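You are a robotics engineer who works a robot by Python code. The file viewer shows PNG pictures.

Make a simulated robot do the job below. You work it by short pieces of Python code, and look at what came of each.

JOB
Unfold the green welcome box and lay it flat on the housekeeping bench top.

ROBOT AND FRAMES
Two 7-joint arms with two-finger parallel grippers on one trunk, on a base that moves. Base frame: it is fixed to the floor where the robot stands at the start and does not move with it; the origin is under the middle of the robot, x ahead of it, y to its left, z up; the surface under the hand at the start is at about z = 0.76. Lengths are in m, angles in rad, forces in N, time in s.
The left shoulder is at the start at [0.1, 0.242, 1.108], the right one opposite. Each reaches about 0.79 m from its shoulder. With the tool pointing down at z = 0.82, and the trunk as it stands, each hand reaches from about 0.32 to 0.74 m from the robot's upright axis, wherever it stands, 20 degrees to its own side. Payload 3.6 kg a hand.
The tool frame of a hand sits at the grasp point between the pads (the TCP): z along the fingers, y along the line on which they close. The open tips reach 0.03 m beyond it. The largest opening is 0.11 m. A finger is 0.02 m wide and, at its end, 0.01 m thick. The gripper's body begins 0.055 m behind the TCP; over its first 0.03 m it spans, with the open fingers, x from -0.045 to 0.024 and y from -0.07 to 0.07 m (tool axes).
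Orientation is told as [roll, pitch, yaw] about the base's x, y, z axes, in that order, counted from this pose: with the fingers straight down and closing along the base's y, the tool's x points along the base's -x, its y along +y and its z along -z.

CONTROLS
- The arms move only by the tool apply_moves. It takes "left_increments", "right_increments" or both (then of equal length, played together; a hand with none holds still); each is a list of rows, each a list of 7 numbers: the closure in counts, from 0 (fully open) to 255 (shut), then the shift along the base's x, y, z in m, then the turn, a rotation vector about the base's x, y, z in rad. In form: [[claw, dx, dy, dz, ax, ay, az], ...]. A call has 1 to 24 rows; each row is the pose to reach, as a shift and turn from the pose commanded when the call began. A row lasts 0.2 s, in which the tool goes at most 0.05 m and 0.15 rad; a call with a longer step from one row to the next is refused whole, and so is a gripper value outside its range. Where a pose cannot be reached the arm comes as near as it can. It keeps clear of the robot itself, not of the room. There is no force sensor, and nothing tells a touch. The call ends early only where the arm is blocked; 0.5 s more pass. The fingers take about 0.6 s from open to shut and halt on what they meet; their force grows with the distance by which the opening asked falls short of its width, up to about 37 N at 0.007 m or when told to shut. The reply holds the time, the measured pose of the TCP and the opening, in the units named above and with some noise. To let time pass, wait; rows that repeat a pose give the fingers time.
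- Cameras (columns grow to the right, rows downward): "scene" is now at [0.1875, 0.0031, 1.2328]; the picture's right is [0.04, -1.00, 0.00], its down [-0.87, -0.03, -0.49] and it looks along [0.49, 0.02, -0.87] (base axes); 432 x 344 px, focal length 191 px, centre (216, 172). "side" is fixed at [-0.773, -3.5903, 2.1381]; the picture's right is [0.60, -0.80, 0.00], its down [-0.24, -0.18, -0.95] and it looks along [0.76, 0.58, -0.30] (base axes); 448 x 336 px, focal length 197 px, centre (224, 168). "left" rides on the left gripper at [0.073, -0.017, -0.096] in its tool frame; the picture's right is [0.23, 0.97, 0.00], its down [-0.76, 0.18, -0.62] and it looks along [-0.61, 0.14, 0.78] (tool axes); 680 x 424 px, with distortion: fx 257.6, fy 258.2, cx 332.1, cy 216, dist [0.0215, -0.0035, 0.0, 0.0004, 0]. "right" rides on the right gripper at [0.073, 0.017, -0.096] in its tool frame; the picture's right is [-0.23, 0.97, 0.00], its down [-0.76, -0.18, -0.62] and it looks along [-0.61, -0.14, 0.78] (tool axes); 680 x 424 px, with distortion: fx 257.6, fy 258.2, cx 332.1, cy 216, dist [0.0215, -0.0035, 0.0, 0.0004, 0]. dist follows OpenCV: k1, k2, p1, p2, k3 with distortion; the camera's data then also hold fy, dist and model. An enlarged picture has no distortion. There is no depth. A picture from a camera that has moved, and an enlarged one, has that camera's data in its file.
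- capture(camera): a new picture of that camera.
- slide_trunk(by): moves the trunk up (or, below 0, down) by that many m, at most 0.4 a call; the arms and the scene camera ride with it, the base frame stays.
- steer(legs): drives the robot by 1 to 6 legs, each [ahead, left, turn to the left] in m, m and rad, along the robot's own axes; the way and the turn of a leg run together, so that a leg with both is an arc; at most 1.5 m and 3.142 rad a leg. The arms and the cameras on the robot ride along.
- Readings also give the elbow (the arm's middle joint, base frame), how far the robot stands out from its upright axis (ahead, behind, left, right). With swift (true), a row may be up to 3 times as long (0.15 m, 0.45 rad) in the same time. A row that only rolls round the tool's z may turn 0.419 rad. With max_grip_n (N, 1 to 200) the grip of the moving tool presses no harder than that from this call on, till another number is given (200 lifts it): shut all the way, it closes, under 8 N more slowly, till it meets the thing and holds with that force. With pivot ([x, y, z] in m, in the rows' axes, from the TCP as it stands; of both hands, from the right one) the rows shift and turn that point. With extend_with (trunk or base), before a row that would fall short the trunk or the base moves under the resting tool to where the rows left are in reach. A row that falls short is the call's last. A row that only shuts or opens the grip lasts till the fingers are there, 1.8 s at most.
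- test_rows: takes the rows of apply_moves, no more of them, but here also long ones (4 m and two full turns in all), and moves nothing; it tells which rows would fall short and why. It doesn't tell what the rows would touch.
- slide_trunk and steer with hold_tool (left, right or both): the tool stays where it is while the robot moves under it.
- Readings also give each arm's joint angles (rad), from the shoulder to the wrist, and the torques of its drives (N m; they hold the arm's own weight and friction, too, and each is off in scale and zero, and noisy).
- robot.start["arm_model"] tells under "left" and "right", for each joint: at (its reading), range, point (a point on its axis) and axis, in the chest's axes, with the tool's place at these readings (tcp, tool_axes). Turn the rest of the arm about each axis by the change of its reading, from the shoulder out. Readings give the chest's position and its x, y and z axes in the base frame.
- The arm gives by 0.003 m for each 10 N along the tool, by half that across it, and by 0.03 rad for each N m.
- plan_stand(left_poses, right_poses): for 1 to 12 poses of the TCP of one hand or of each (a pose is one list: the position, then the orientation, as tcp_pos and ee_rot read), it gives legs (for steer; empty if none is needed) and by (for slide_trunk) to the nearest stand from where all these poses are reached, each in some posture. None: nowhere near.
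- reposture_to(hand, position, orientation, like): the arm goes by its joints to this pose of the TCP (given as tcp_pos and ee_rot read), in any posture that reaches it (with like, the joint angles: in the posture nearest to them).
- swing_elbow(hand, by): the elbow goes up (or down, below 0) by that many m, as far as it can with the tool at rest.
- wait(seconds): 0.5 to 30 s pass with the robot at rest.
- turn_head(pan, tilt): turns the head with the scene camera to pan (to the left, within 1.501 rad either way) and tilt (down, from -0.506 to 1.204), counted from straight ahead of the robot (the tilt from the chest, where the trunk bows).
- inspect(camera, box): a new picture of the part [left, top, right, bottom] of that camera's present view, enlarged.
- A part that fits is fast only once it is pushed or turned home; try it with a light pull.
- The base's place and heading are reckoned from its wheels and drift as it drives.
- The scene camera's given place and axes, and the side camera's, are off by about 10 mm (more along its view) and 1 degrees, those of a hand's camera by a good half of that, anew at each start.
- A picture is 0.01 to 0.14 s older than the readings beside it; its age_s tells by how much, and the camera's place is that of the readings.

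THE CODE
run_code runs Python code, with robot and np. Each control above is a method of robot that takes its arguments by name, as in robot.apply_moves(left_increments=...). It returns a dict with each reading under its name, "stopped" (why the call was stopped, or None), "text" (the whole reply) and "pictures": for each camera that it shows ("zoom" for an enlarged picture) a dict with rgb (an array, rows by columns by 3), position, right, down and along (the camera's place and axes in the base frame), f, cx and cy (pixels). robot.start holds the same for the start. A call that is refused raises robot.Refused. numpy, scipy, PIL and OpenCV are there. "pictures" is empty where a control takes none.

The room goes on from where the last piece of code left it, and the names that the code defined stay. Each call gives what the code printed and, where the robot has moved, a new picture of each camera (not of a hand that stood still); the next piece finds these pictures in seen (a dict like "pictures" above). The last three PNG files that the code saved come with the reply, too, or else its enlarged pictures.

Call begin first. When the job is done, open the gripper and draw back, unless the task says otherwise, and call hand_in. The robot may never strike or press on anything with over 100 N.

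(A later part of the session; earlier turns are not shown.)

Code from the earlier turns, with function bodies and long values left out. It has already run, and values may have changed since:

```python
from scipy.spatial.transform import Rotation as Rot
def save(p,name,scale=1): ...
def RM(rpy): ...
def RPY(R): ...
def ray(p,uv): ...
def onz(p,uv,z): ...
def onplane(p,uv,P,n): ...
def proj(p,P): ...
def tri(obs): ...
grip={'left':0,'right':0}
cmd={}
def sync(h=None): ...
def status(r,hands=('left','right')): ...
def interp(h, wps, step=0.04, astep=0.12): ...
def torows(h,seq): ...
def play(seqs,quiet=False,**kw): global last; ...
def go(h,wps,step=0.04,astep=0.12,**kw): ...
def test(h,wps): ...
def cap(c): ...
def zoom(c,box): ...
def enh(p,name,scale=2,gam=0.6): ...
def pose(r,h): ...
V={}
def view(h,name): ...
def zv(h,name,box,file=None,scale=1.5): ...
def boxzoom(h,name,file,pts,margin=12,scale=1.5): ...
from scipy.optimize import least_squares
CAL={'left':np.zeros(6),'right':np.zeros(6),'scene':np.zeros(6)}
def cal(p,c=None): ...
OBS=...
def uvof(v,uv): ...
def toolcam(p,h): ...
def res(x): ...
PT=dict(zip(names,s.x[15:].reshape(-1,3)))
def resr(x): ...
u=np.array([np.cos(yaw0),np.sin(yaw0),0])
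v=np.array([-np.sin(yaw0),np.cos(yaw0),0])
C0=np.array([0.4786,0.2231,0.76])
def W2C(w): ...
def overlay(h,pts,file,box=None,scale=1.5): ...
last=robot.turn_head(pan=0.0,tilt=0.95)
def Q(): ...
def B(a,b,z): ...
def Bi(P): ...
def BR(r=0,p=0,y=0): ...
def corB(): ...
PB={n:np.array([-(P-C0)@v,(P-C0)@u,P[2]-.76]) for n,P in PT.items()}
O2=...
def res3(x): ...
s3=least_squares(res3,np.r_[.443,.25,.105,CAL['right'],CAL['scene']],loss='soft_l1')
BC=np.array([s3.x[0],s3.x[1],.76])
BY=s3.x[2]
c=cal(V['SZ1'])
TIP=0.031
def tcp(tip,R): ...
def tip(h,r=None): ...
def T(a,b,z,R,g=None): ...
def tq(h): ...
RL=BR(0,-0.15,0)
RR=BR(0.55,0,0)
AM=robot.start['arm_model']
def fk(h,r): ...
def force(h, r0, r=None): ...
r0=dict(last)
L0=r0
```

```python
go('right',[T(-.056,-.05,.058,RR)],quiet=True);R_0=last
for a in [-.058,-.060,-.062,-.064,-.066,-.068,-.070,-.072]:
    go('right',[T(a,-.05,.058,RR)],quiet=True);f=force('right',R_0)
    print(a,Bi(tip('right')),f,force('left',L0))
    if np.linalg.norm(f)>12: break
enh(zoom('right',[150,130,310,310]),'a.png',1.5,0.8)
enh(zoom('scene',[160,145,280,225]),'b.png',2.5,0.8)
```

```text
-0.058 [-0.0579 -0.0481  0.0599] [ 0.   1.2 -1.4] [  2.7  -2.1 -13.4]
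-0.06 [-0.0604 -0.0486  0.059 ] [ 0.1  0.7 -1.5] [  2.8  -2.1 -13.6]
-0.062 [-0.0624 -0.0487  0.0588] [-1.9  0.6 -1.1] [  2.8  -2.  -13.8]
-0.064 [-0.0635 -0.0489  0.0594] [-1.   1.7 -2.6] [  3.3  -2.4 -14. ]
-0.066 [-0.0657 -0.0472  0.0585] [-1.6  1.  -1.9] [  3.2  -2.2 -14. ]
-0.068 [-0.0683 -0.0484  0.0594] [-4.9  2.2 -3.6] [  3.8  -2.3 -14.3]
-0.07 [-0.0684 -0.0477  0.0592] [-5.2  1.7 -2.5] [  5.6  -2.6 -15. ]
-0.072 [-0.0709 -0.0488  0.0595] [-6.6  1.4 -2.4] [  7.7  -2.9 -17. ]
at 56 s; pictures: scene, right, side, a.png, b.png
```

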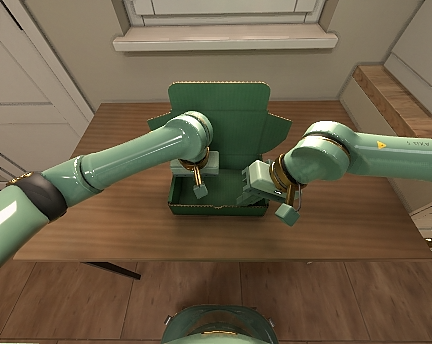

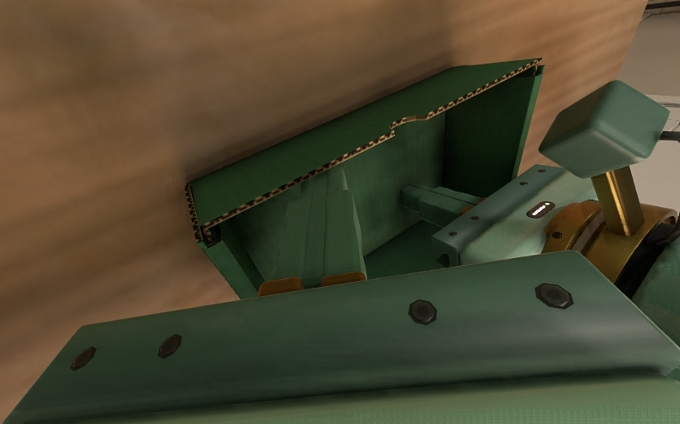

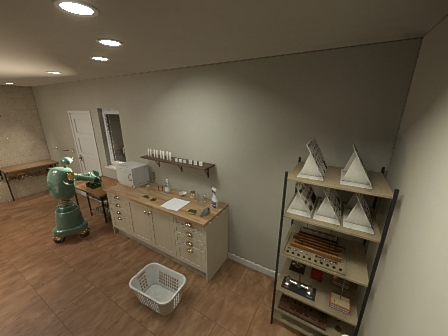

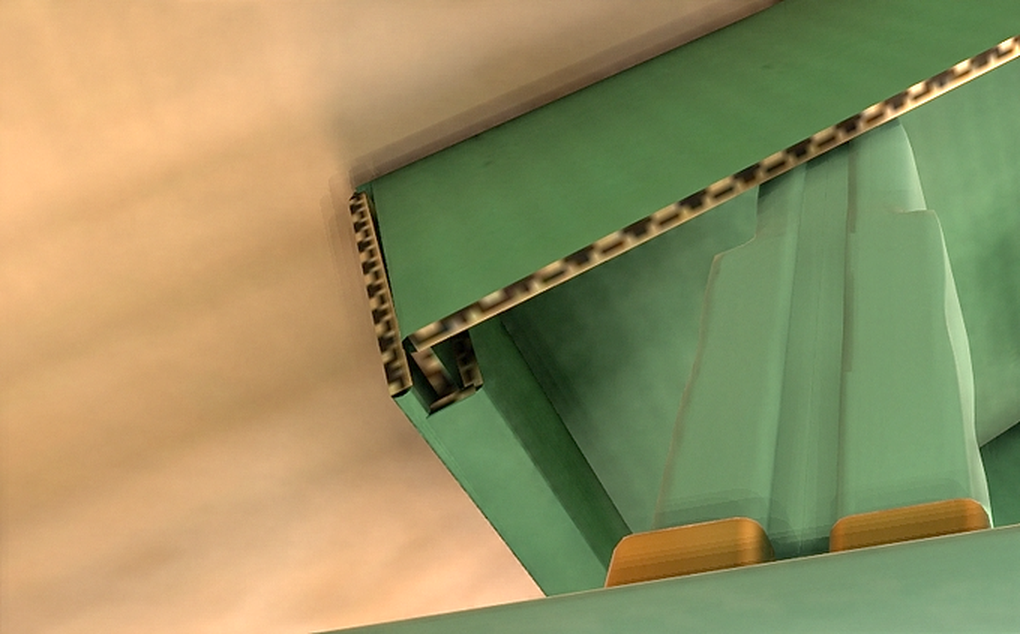

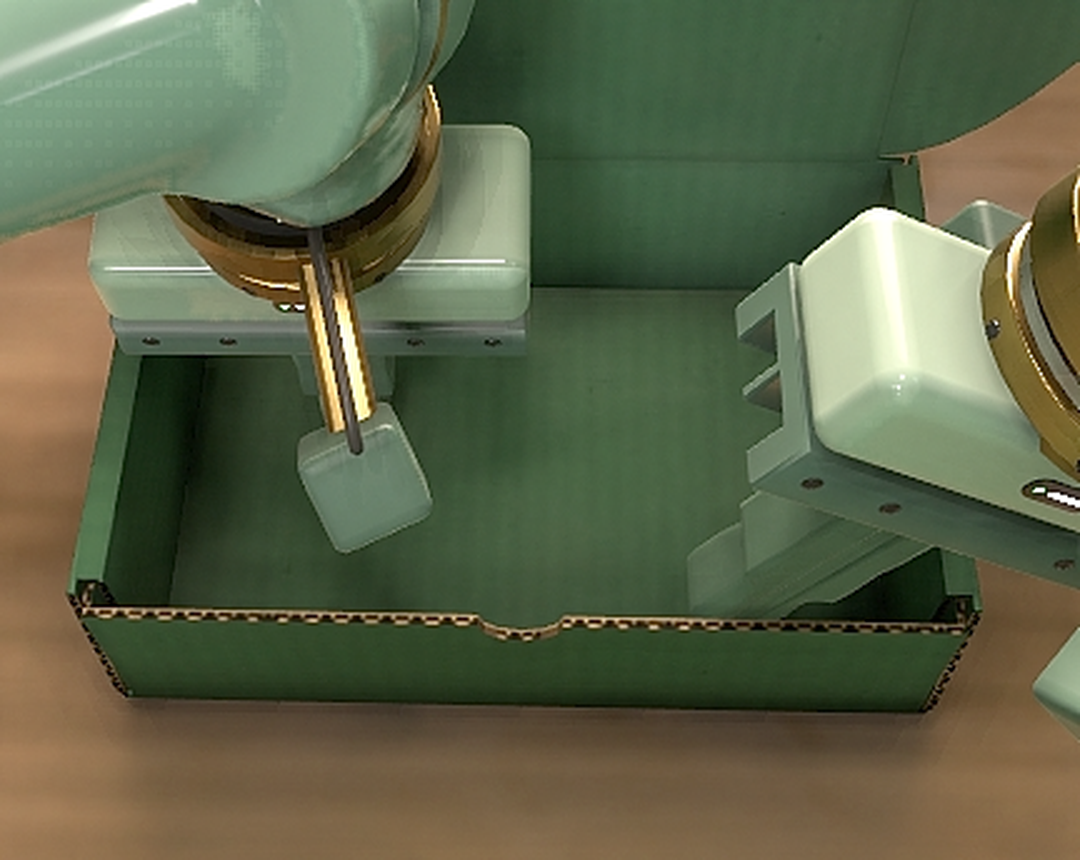

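```python
go('right',[T(-.054,-.05,.058,RR)],step=0.01)
RR=BR(0.62,-0.12,0)
go('right',[T(-.054,-.08,.095,RR)],step=0.02)
go('left',[T(.025,.055,.015,RL),T(.025,.025,.015,RL),T(.025,.025,.015,RL,W2C(.07))],step=0.02)
go('left',[T(.025,.025,.008,RL)]);L0=last
print(Bi(tip('left')))
enh(zoom('scene',[160,145,280,225]),'b.png',2.5,0.8)
```

```text
t=57.0 stopped=None
 right pos [0.3886 0.1774 0.8463] rpy [ 0.542 -0.005  0.105] w 0.0002 err [-0.0008  0.0018  0.0019]
t=58.0 stopped=None
 right pos [0.3889 0.1448 0.8809] rpy [ 0.614 -0.126  0.097] w 0.0002 err [-0.0007  0.0012  0.0009]
t=60.0 stopped=None
 left pos [0.4565 0.2769 0.8048] rpy [ 0.004 -0.144  0.096] w 0.0704 err [ 0.0023  0.0031 -0.0009]
t=60.5 stopped=None
 left pos [0.4569 0.2758 0.7979] rpy [ 0.006 -0.144  0.096] w 0.0704 err [ 0.0027  0.002  -0.0008]
[0.0277 0.0269 0.0072]
at 61 s; pictures: scene, right, left, side, b.png
```

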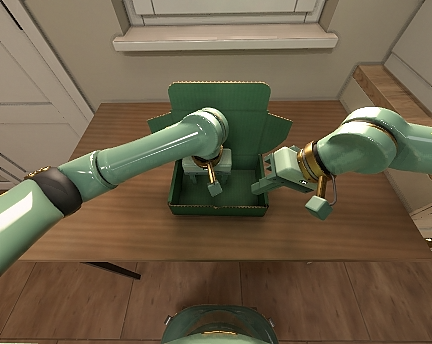

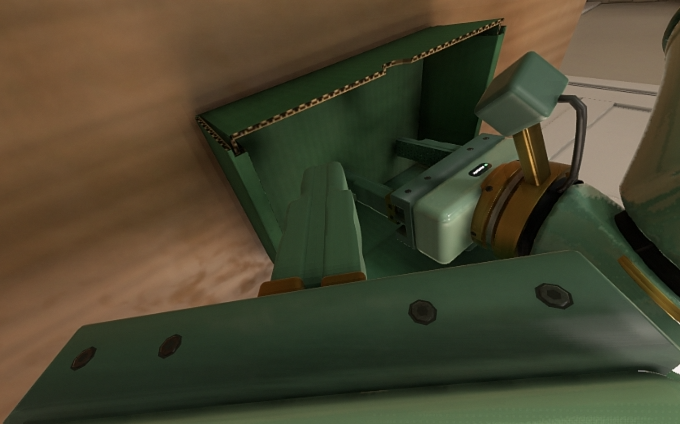

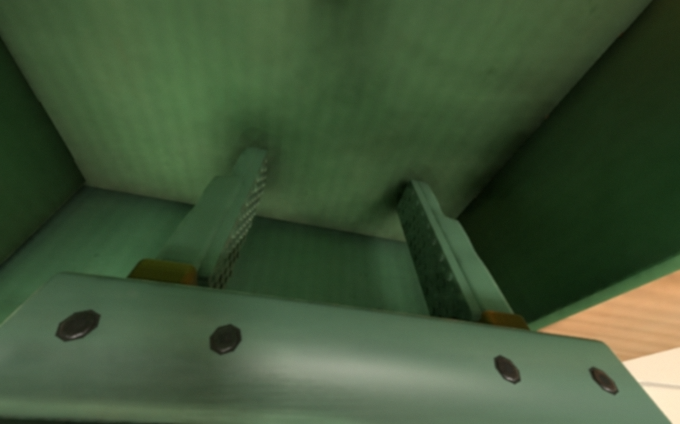

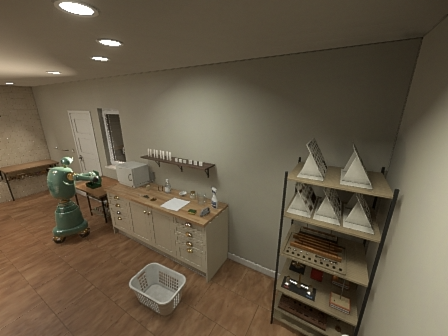

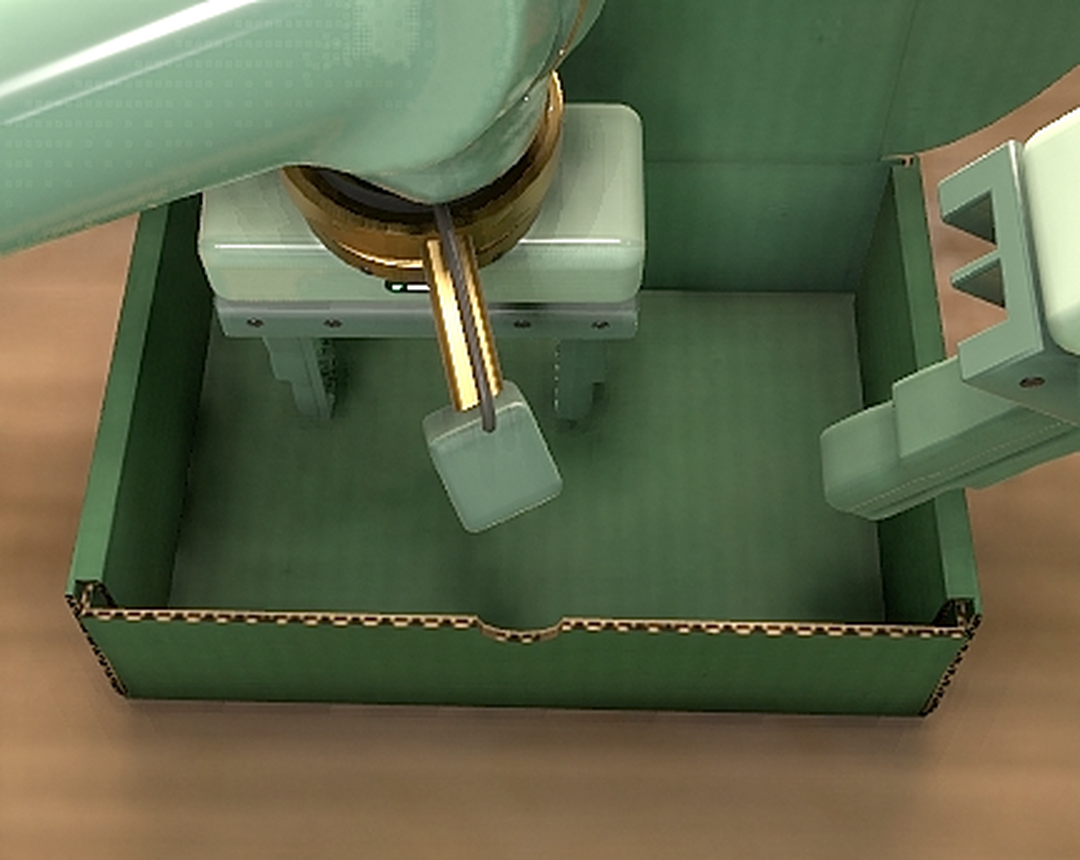

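```python
go('left',[T(.025,.025,.0,RL),T(.025,.025,-.005,RL)],step=0.004);print(force('left',L0))
go('right',[T(-.056,-.04,.06,RR)],step=0.02,quiet=True)
go('right',[T(-.062,-.04,.058,RR)],quiet=True);R_0=last
for a in np.arange(-.066,-.085,-.002):
    go('right',[T(a,-.04,.058,RR)],quiet=True);f=force('right',R_0)
    print(round(a,3),Bi(tip('right')),f,force('left',L0))
    if np.linalg.norm(f)>14: break
enh(zoom('right',[150,130,310,310]),'a.png',1.5,0.8)
enh(zoom('scene',[160,145,280,225]),'b.png',2.5,0.8)
```

```text
t=61.5 stopped=None
 left pos [0.4565 0.2763 0.7939] rpy [-0.001 -0.154  0.097] w 0.0698 err [0.0023 0.0025 0.0082]
[ -0.9  -1.9 -21.4]
-0.066 [-0.0663 -0.0399  0.0591] [-0.4 -1.3  0.6] [ -2.1  -1.1 -18.9]
-0.068 [-0.0683 -0.04    0.0585] [-0.2 -0.4 -0.3] [ -2.1  -1.  -19. ]
-0.07 [-0.0697 -0.0383  0.0593] [-4.1 -1.  -0.4] [ -2.2  -0.6 -18.8]
-0.072 [-0.0691 -0.0393  0.0594] [-7.6 -1.8 -1. ] [ -0.1  -0.7 -22. ]
-0.074 [-0.0716 -0.0393  0.059 ] [-8.3 -1.1 -1.3] [  3.9  -2.4 -22.1]
-0.076 [-0.0732 -0.0384  0.061 ] [-9.2  0.3 -3.3] [  6.   -2.6 -22.9]
-0.078 [-0.0733 -0.0385  0.061 ] [-12.2  -1.3  -3.3] [  5.1  -1.6 -21.7]
-0.08 [-0.0744 -0.0386  0.061 ] [-13.4  -0.3  -4.5] [  7.1  -1.4 -22.5]
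at 67 s; pictures: scene, right, left, side, a.png, b.png
```

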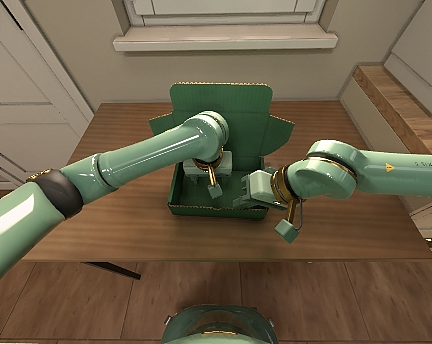

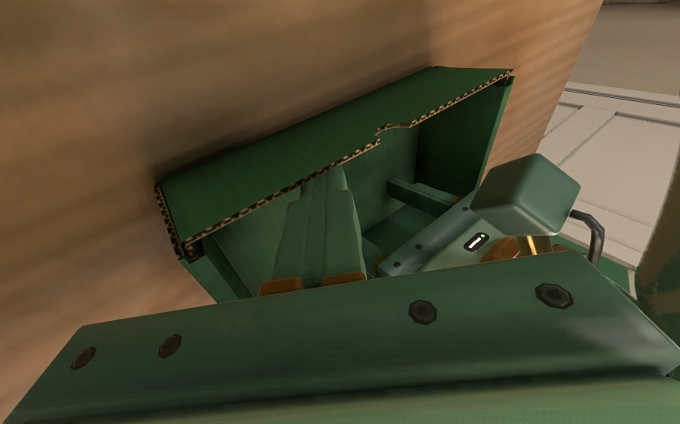

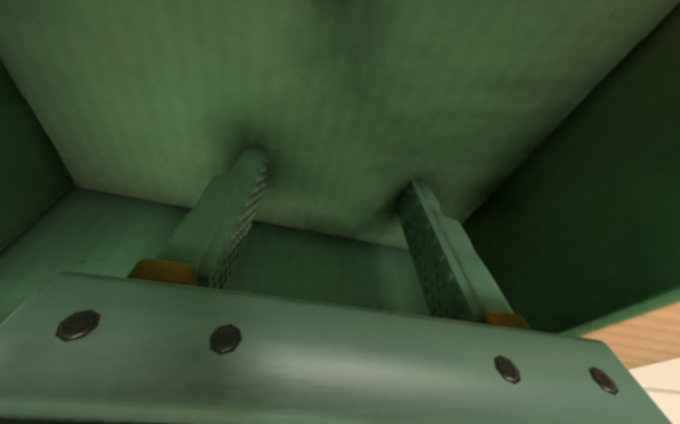

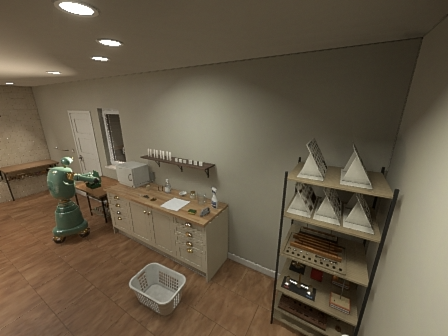

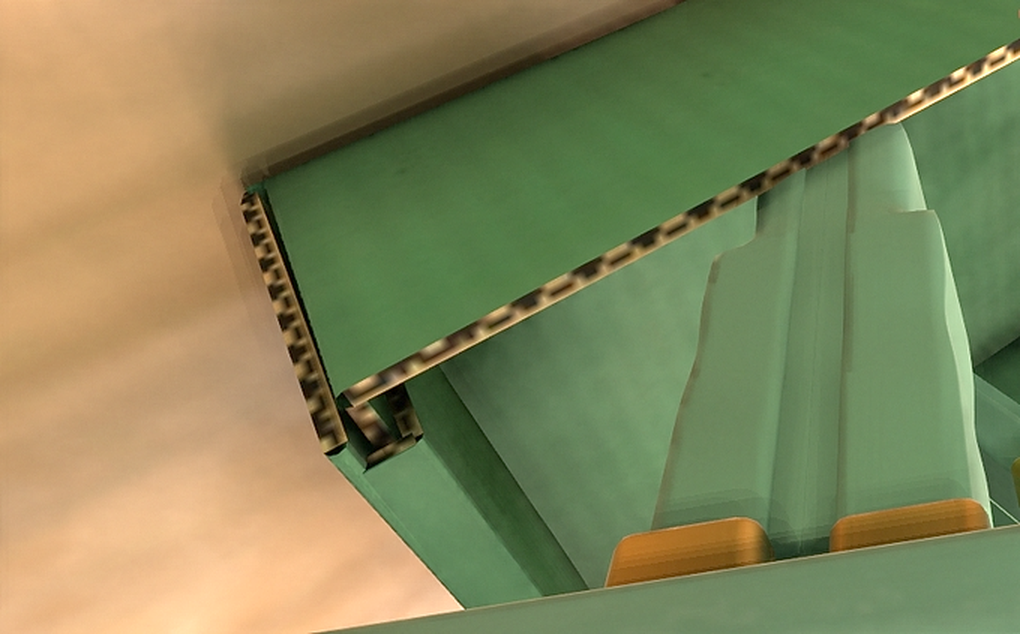

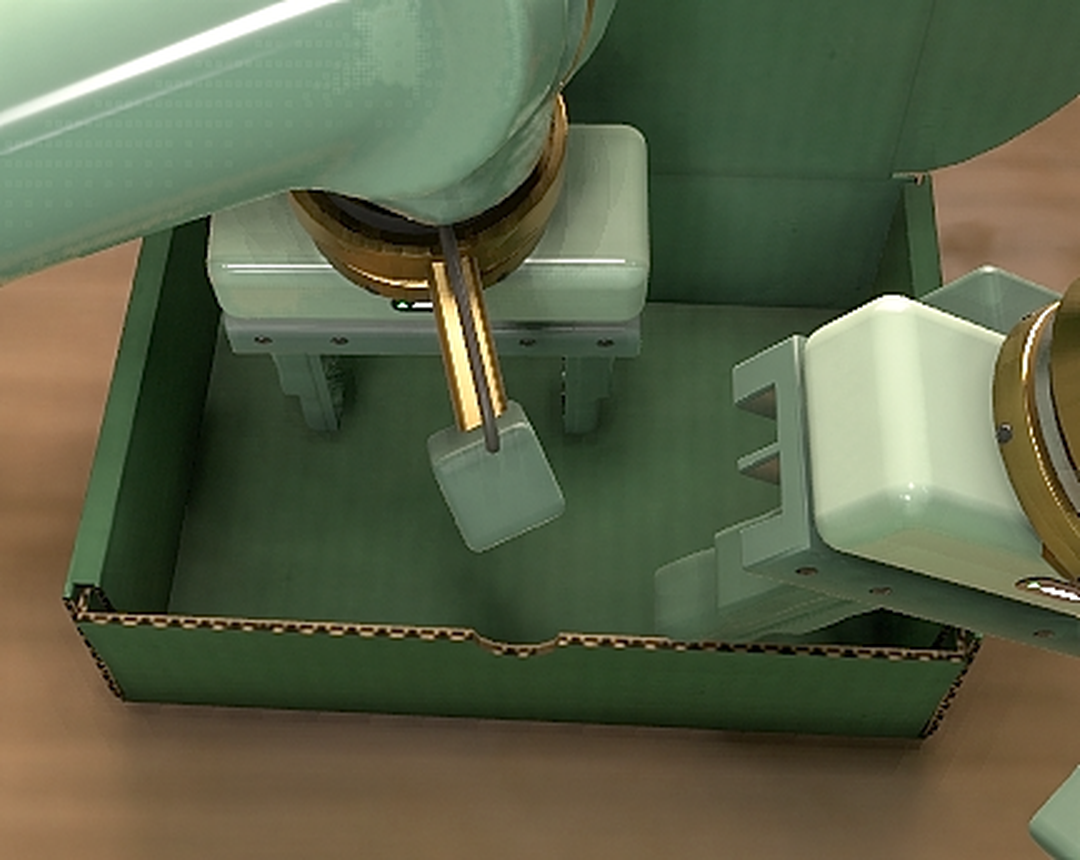

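```python
go('right',[T(-.06,-.04,.058,RR)],step=0.008)
go('right',[T(-.06,-.07,.10,RR)],step=0.02)
go('left',[T(.025,.025,.01,RL)],step=0.006)
go('right',[T(-.02,-.125,.10,BR(0.1,0,0),W2C(.09))])
p=cap('right');p['hand']='right';print(proj(cal(p),B(-.075,-.112,.07)))
x,y=proj(cal(p),B(-.078,-.11,.07))
enh(zv('right','RZ2',[x-55,max(0,y-35),x+55,max(0,y-35)+70]),'a.png',1.5,0.7)
enh(zv('scene','SZ2',[160,145,280,225]),'b.png',2.5,0.8)
```

```text
t=68.3 stopped=None
 right pos [0.3797 0.1831 0.8437] rpy [ 0.614 -0.126  0.101] w 0.0002 err [0.0001 0.0003 0.0007]
t=69.9 stopped=None
 right pos [0.3829 0.1538 0.8861] rpy [ 0.614 -0.126  0.101] w 0.0002 err [0.0002 0.0009 0.0011]
t=70.9 stopped=None
 left pos [0.4571 0.2741 0.8003] rpy [ 0.001 -0.147  0.098] w 0.0703 err [ 0.0029  0.0003 -0.0004]
t=73.0 stopped=None
 right pos [0.4304 0.1189 0.8906] rpy [ 0.095 -0.001  0.105] w 0.0899 err [ 0.0009  0.0015 -0.0002]
[316.504   52.4809]
at 73 s; pictures: scene, right, left, side, a.png, b.png
```

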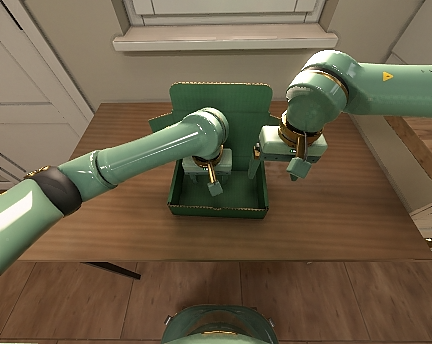

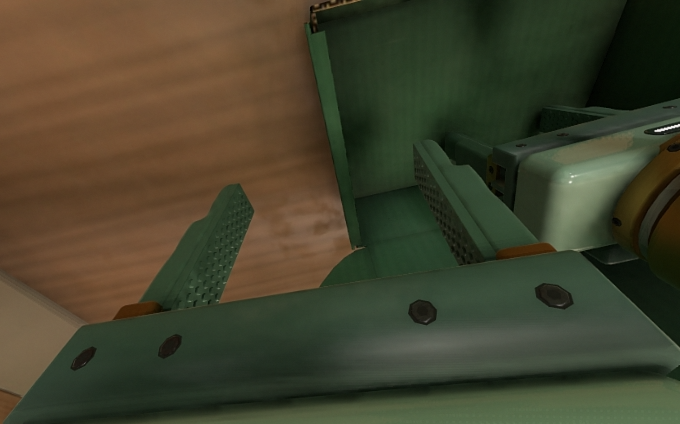

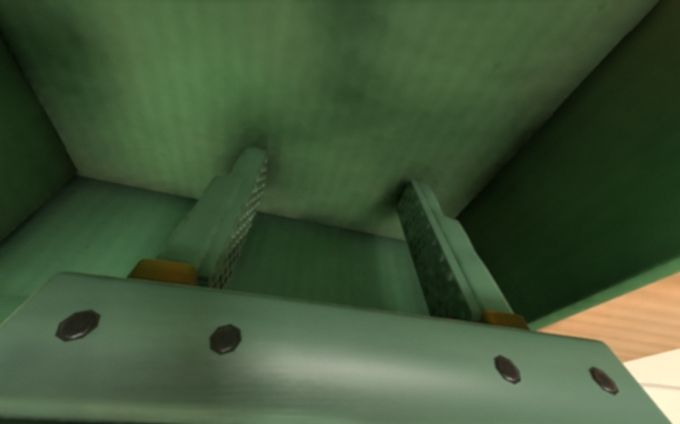

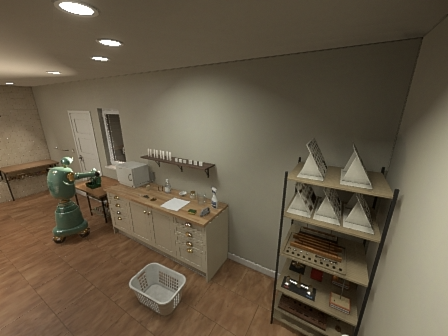

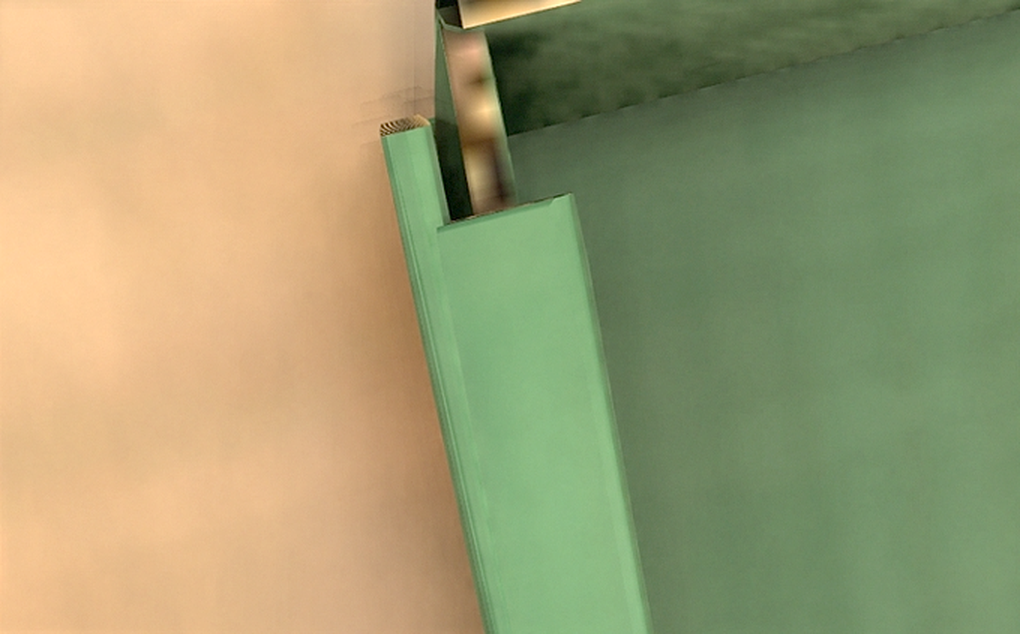

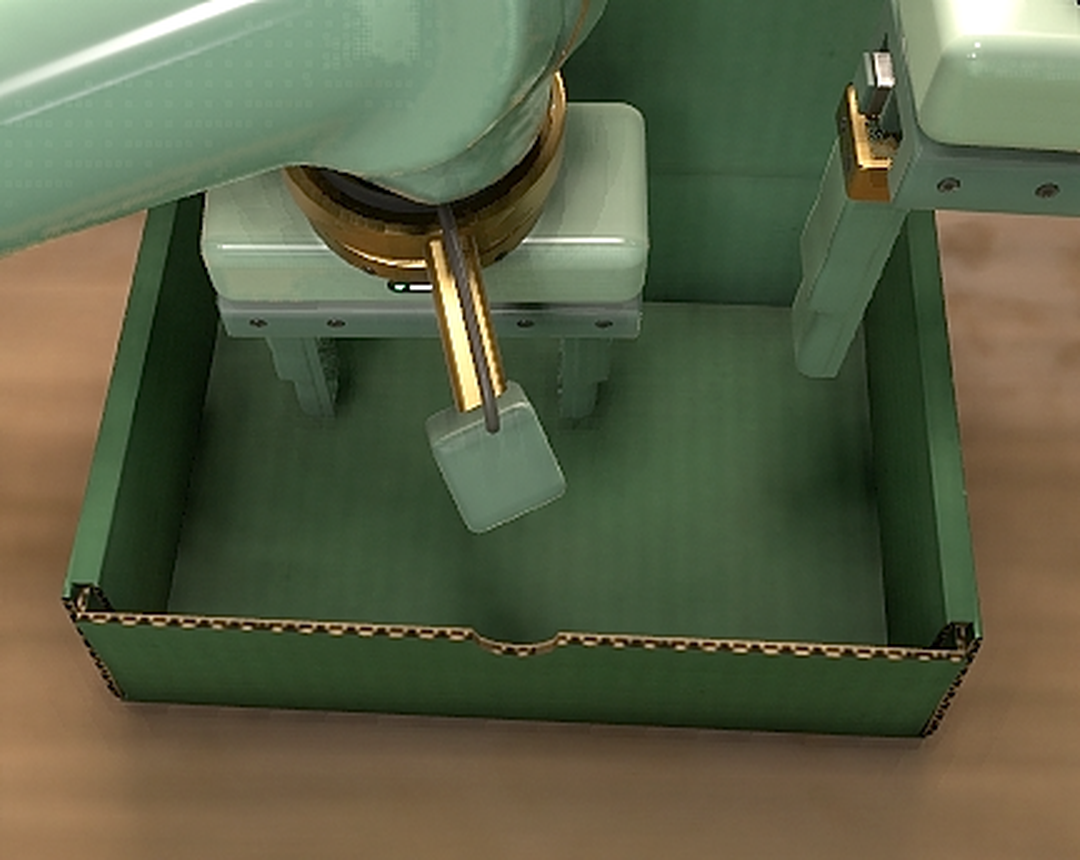

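```python
def fitbox(items,setit=True):
    global BC,BY
    def rs(x):
        Qq=Rot.from_rotvec([0,0,x[2]]).as_matrix();Tt=np.array([x[0],x[1],.76]);o=[]
        for vn,sc_,ob in items:
            p=cal(V[vn])
            for n,uv in ob:
                P=PB[n] if isinstance(n,str) else np.array(n)
                o+=list((proj(p,Tt+Qq@P)-np.array(uv)/sc_)/p['f']/0.004)
        return np.array(o)
    s=least_squares(rs,[BC[0],BC[1],BY]);print('box',s.x,np.round(s.fun,1))
    if setit: BC=np.array([s.x[0],s.x[1],.76]);BY=s.x[2]
fitbox([('SZ2',2.5,[('B',(927,736)),('D',(122,700)),('C',(63,598)),('A',(983,640))]),('RZ2',1.5,[('A',(381,130))])])
RL=BR(0,-0.15,0)
go('left',[T(.015,.03,.01,RL)],quiet=True);L0=last
go('left',[T(.015,.03,.0,RL),T(.015,.03,-.006,RL)],step=0.004);print(force('left',L0))
# pad-edge point of one finger: side=+1 is the finger on tool +y
def TP(a,b,z,R,w,side,g=None):
    return (B(a,b,z)-TIP*R[:,2]-side*w/2*R[:,1],R,g)
def pad(h,side):
    P,R=pose(last,h);return Bi(P+TIP*R[:,2]+side*last[h+'_grip_width']/2*R[:,1])
RR=BR(0.2,0,0);w=0.05
go('right',[TP(-.005,-.09,.095,RR,w,1,W2C(w)),TP(-.005,-.095,.058,RR,w,1)],step=0.02)
print(pad('right',1))
```

```text
box [0.4305 0.2449 0.0508] [-0.1  0.1 -0.5  0.1  0.3 -0.1 -0.4 -0.1 -0.2  0. ]
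t=74.8 stopped=None
 left pos [0.4412 0.2765 0.7933] rpy [ 0.001 -0.149  0.046] w 0.0700 err [0.0019 0.0012 0.0086]
[  1.8  -1.4 -23.8]
t=75.9 stopped=None
 right pos [0.4308 0.123  0.8448] rpy [ 0.196 -0.007  0.055] w 0.0646 err [-0.0011  0.0039  0.0014]
[-0.0059 -0.084   0.0607]
at 76 s; pictures: scene, right, left, side
```

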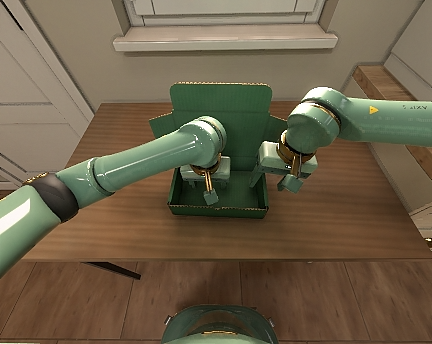

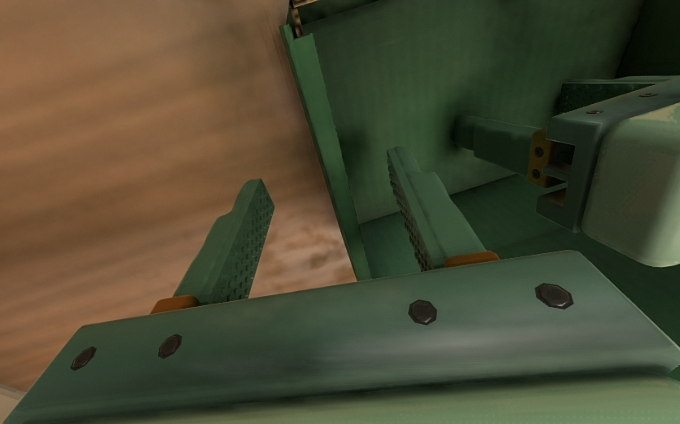

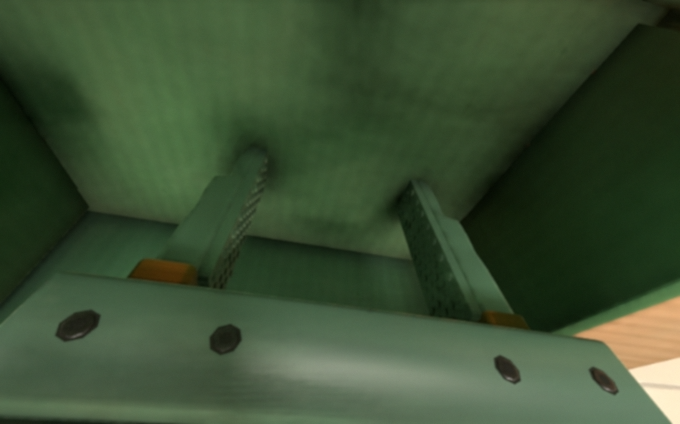

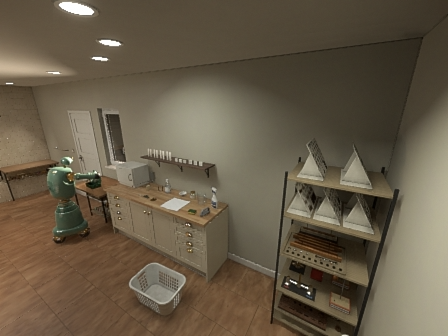

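```python
go('right',[TP(-.005,-.098,.056,RR,w,1)],quiet=True);last=robot.wait(seconds=0.5);R_0=last
for b in np.arange(-.102,-.1221,-.002):
    go('right',[TP(-.005,b,.056,RR,w,1)],quiet=True);f=force('right',R_0)
    print(round(b,3),pad('right',1),f,force('left',L0))
    if np.linalg.norm(f)>12: break
enh(zoom('right',[250,0,450,125]),'a.png',1.5,0.7)
enh(zoom('left',[0,0,300,260]),'b.png',1.5,0.7)
```

```text
-0.102 [-0.0053 -0.1001  0.0559] [-0.   1.  -1.6] [  2.   -1.8 -22.7]
-0.104 [-0.0044 -0.1018  0.0587] [-0.3  0.1  0.3] [  1.7  -1.4 -22.3]
-0.106 [-0.0051 -0.1035  0.0586] [-0.2  0.5  0.1] [  2.   -1.7 -22.7]
-0.108 [-0.0057 -0.1053  0.0578] [-1.2 -1.  -2.3] [  2.   -1.1 -23.3]
-0.11 [-0.0051 -0.105   0.0566] [ 1.  -5.3 -0.6] [  1.5  -0.5 -22.6]
-0.112 [-0.0051 -0.1052  0.0566] [  0.9 -10.4   0.9] [  1.2   0.7 -23.1]
-0.114 [-0.0059 -0.108   0.0581] [ -0.7 -12.2  -0.7] [  2.3   1.2 -22.9]
at 82 s; pictures: scene, right, side, a.png, b.png
```

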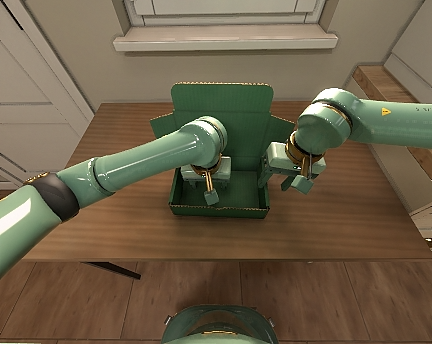

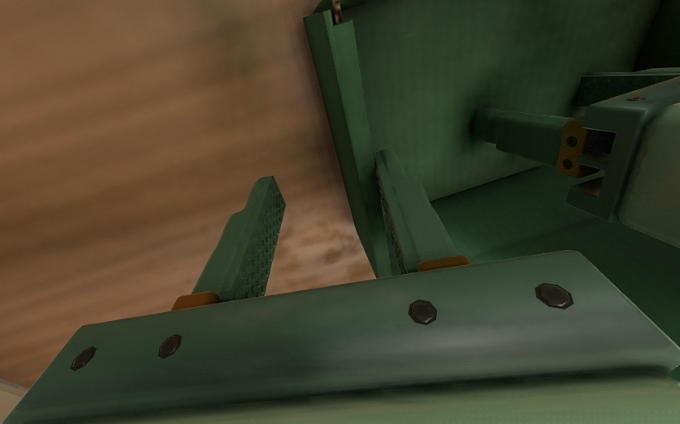

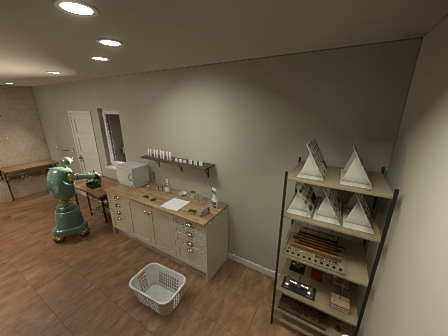

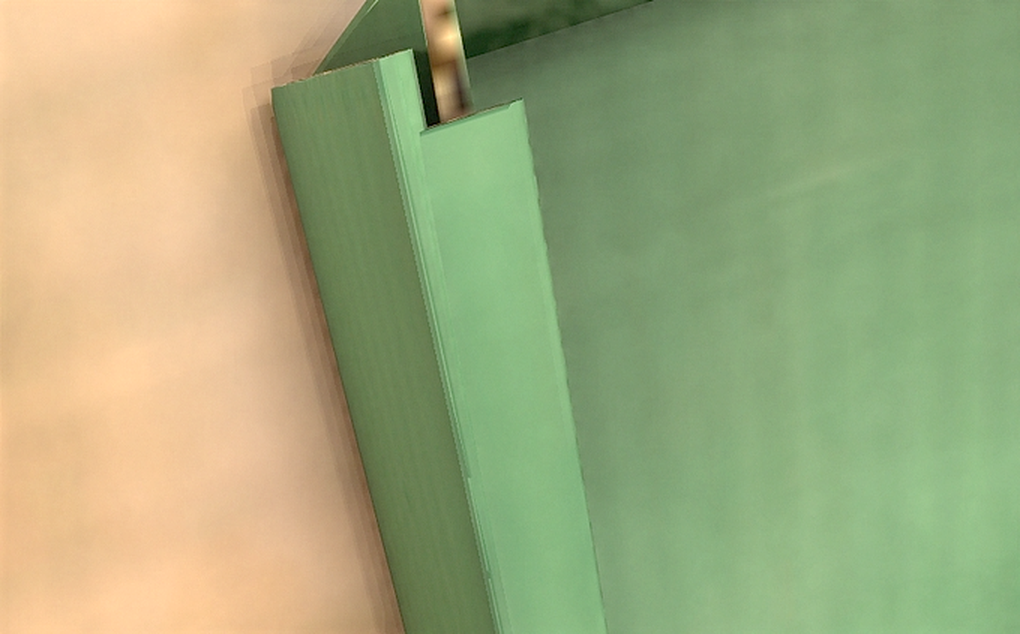

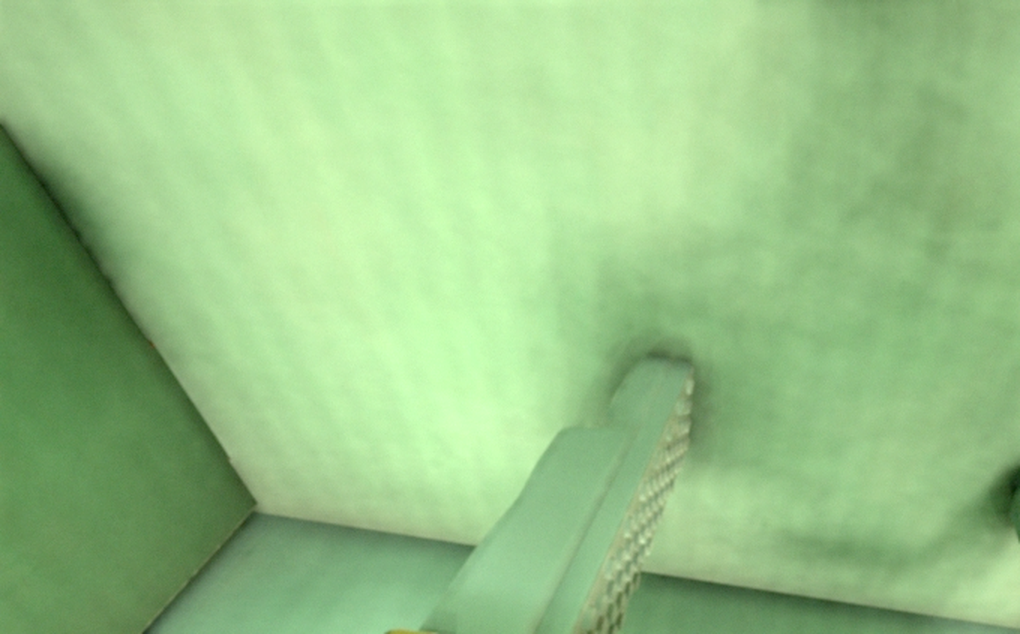

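```python
go('left',[T(.015,.03,-.010,RL)],step=0.004,quiet=True) if False else None
def go_c(h,wps,**kw):
    # like go, but for pressing: do not treat give as an error
    global last
    seq=interp(h,wps,kw.pop('step',0.004),kw.pop('astep',0.05))
    assert len(seq)<=24
    last=robot.apply_moves(**{h+'_increments':torows(h,seq)},**kw)
    cmd[h]=(seq[-1][0],seq[-1][1]);grip[h]=seq[-1][2]
    if last['stopped'] or 'short' in last['text']: print('!!',last['text']);return False
    return True
go_c('left',[T(.015,.03,-.009,RL)]);print(force('left',L0))
for z in np.arange(.058,.0701,.002):
    go_c('right',[TP(-.005,-.114,z,RR,w,1)]);f=force('right',R_0)
    print(round(z,3),pad('right',1),f,force('left',L0),last['right_grip_width'])
    if np.linalg.norm(f)>22: break
enh(zoom('right',[250,0,450,125]),'a.png',1.5,0.7)
enh(zoom('left',[0,0,300,260]),'b.png',1.5,0.7)
```

```text
[  2.3  -0.5 -30.2]
0.058 [-0.0059 -0.1084  0.0581] [ -0.6 -13.1   4.1] [  1.6   0.9 -29.6] 0.0511
!! time: 83.3
left_tcp_pos: [0.4411, 0.2733, 0.7939]
left_ee_rot: [0.001, -0.149, 0.048]
left_grip_width: 0.0703
left_joint angles: [1.155, 0.278, -1.232, 1.784, 1.611, -2.192, 2.019]
left_joint torques: [10.05, -1.55, 6.64, 3.84, -0.36, 0.0, 0.11]
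left_elbow: [0.2953, 0.5315, 0.9288]
right_tcp_pos: [0.4328, 0.1027, 0.8429]
right_ee_rot: [0.201, -0.007, 0.058]
right_grip_width: 0.0497
right_joint angles: [1.651, 0.791, -1.663, 2.066, -2.143, 1.487, -2.25]
right_joint torques: [18.97, -1.08, 7.06, -0.14, -0.01, 0.21, 0.23]
right_elbow: [0.3514, -0.2084, 1.0711]
right joints allow a turn about the tool's z of: [5.76, -0.873]
trunk travel left (down, up): [-0.225, 0.538]
robot x, y, heading: [-0.026, 0.1991, 0.103]
stands out: [0.509, 0.29, 0.362, 0.507]
chest position: [0.0542, 0.2066, 1.1121]
chest axes: [[0.97, 0.0967, -0.2232], [-0.0992, 0.9951, 0.0001], [0.2221, 0.0221, 0.9748]]
head pan, tilt: [-0.002, 0.951]
stopped in row 1 (left hand): the arm was blocked; the commanded pose is now the measured one
0.06 [-0.0049 -0.1116  0.0575] [-0.   0.1 -1.4] [ 0.5 -0.8 -0.7] 0.0497
0.062 [-0.0058 -0.1096  0.0593] [ 0.1  0.8 -2.8] [ 1.5 -1.1 -2.1] 0.0497
0.064 [-0.006  -0.1095  0.0619] [-0.4  0.1 -0.6] [ 0.9 -0.5 -1.9] 0.0497
0.066 [-0.0061 -0.1115  0.0638] [-0.7  0.3  0.3] [ 0.1 -0.3 -1.1] 0.0497
0.068 [-0.0064 -0.1104  0.0671] [-0.4  0.3 -0.6] [ 0.1 -0.1 -1.5] 0.0497
0.07 [-0.0068 -0.1097  0.0669] [-0.6  0.3 -0.9] [ 0.8 -0.6 -2.2] 0.0497
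at 87 s; pictures: scene, right, side, a.png, b.png
```

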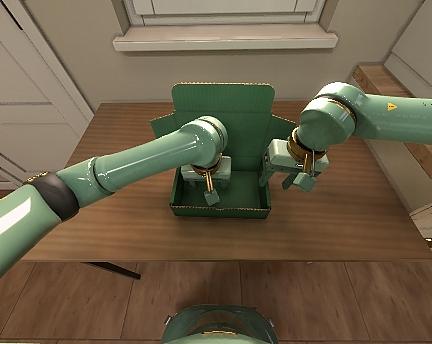

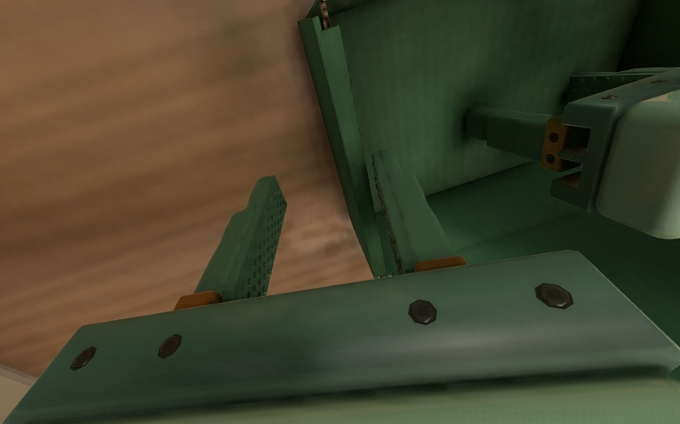

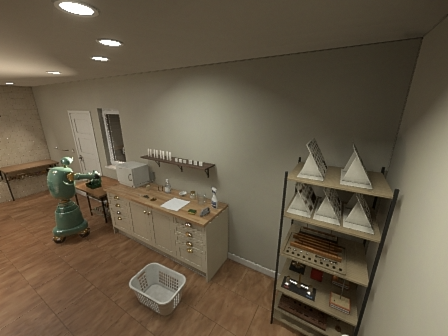

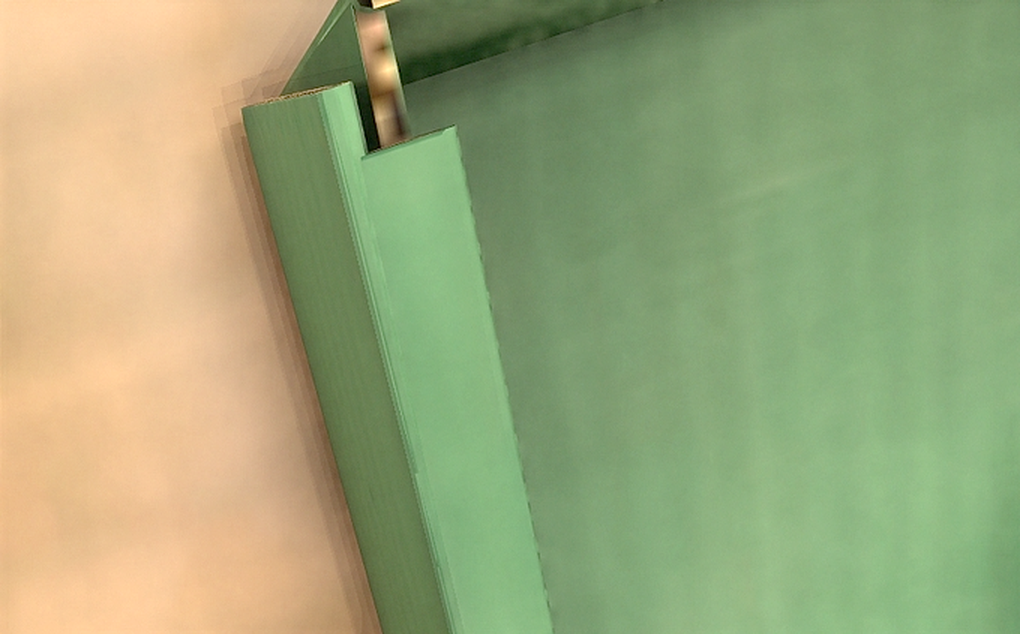

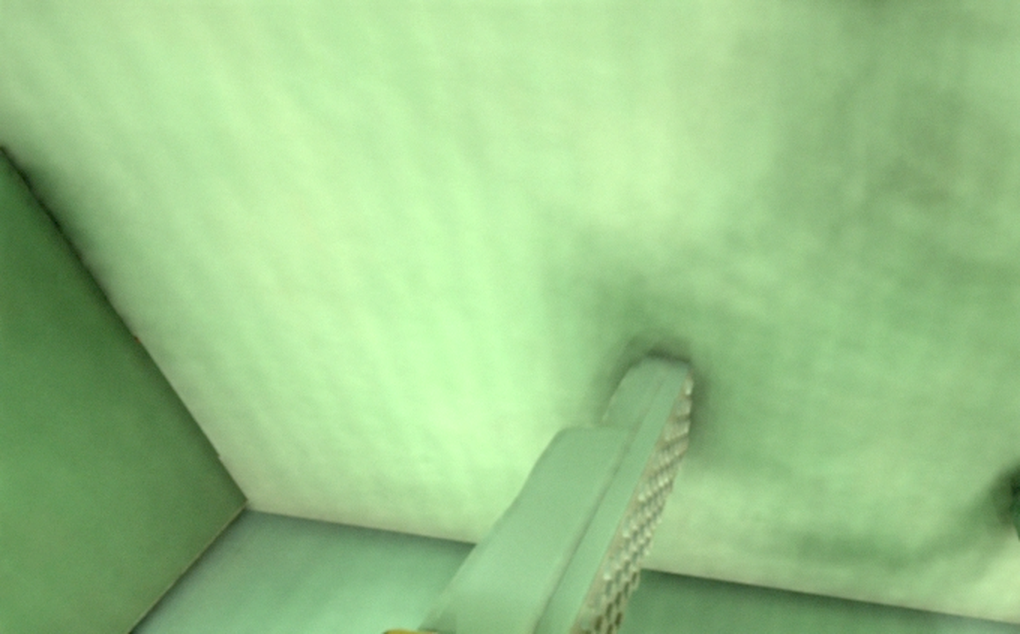

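```python
sync()
RR=BR(0,0,0)
go('right',[TP(-.005,-.10,.085,RR,w,1)],step=0.01)
enh(zv('scene','SZ3',[160,145,280,225]),'b.png',2.5,0.8)
go('right',[T(-.005,-.118,.085,RR,255)],max_grip_n=200);sync('right')
go('right',[T(-.005,-.118,.079,RR)],quiet=True);R_0=last
for z in [.076,.074,.072,.070,.068,.066]:
    go_c('right',[T(-.005,-.118,z,RR)]);f=force('right',R_0);print(z,Bi(tip('right')),f)
    if f[2]<-7: break
go('right',[T(-.005,-.118,.082,RR)],step=0.01)
```

```text
t=87.8 stopped=None
 right pos [0.4327 0.1196 0.8771] rpy [ 0.001 -0.003  0.051] w 0.0497 err [ 0.0009 -0.0002  0.0011]
t=88.5 stopped=None
 right pos [0.4309 0.1277 0.8762] rpy [-0.001 -0.001  0.051] w 0.0003 err [-0.0006  0.0009  0.0002]
0.076 [-0.0036 -0.118   0.0782] [-0.  -0.1  0.5]
0.074 [-0.004  -0.1196  0.0743] [0.  0.  0.5]
0.072 [-0.0052 -0.119   0.073 ] [-0.   0.3 -0.3]
0.07 [-0.0035 -0.1195  0.0705] [-0.5  0.   0.1]
0.068 [-0.0036 -0.1194  0.0705] [-0.9  0.8 -5.7]
0.066 [-0.0035 -0.1194  0.0704] [ -1.1   1.6 -10.9]
t=92.9 stopped=None
 right pos [0.4334 0.1261 0.8717] rpy [ 0.    -0.002  0.052] w 0.0003 err [ 0.0019 -0.0007 -0.0013]
at 93 s; pictures: scene, right, side, b.png
```

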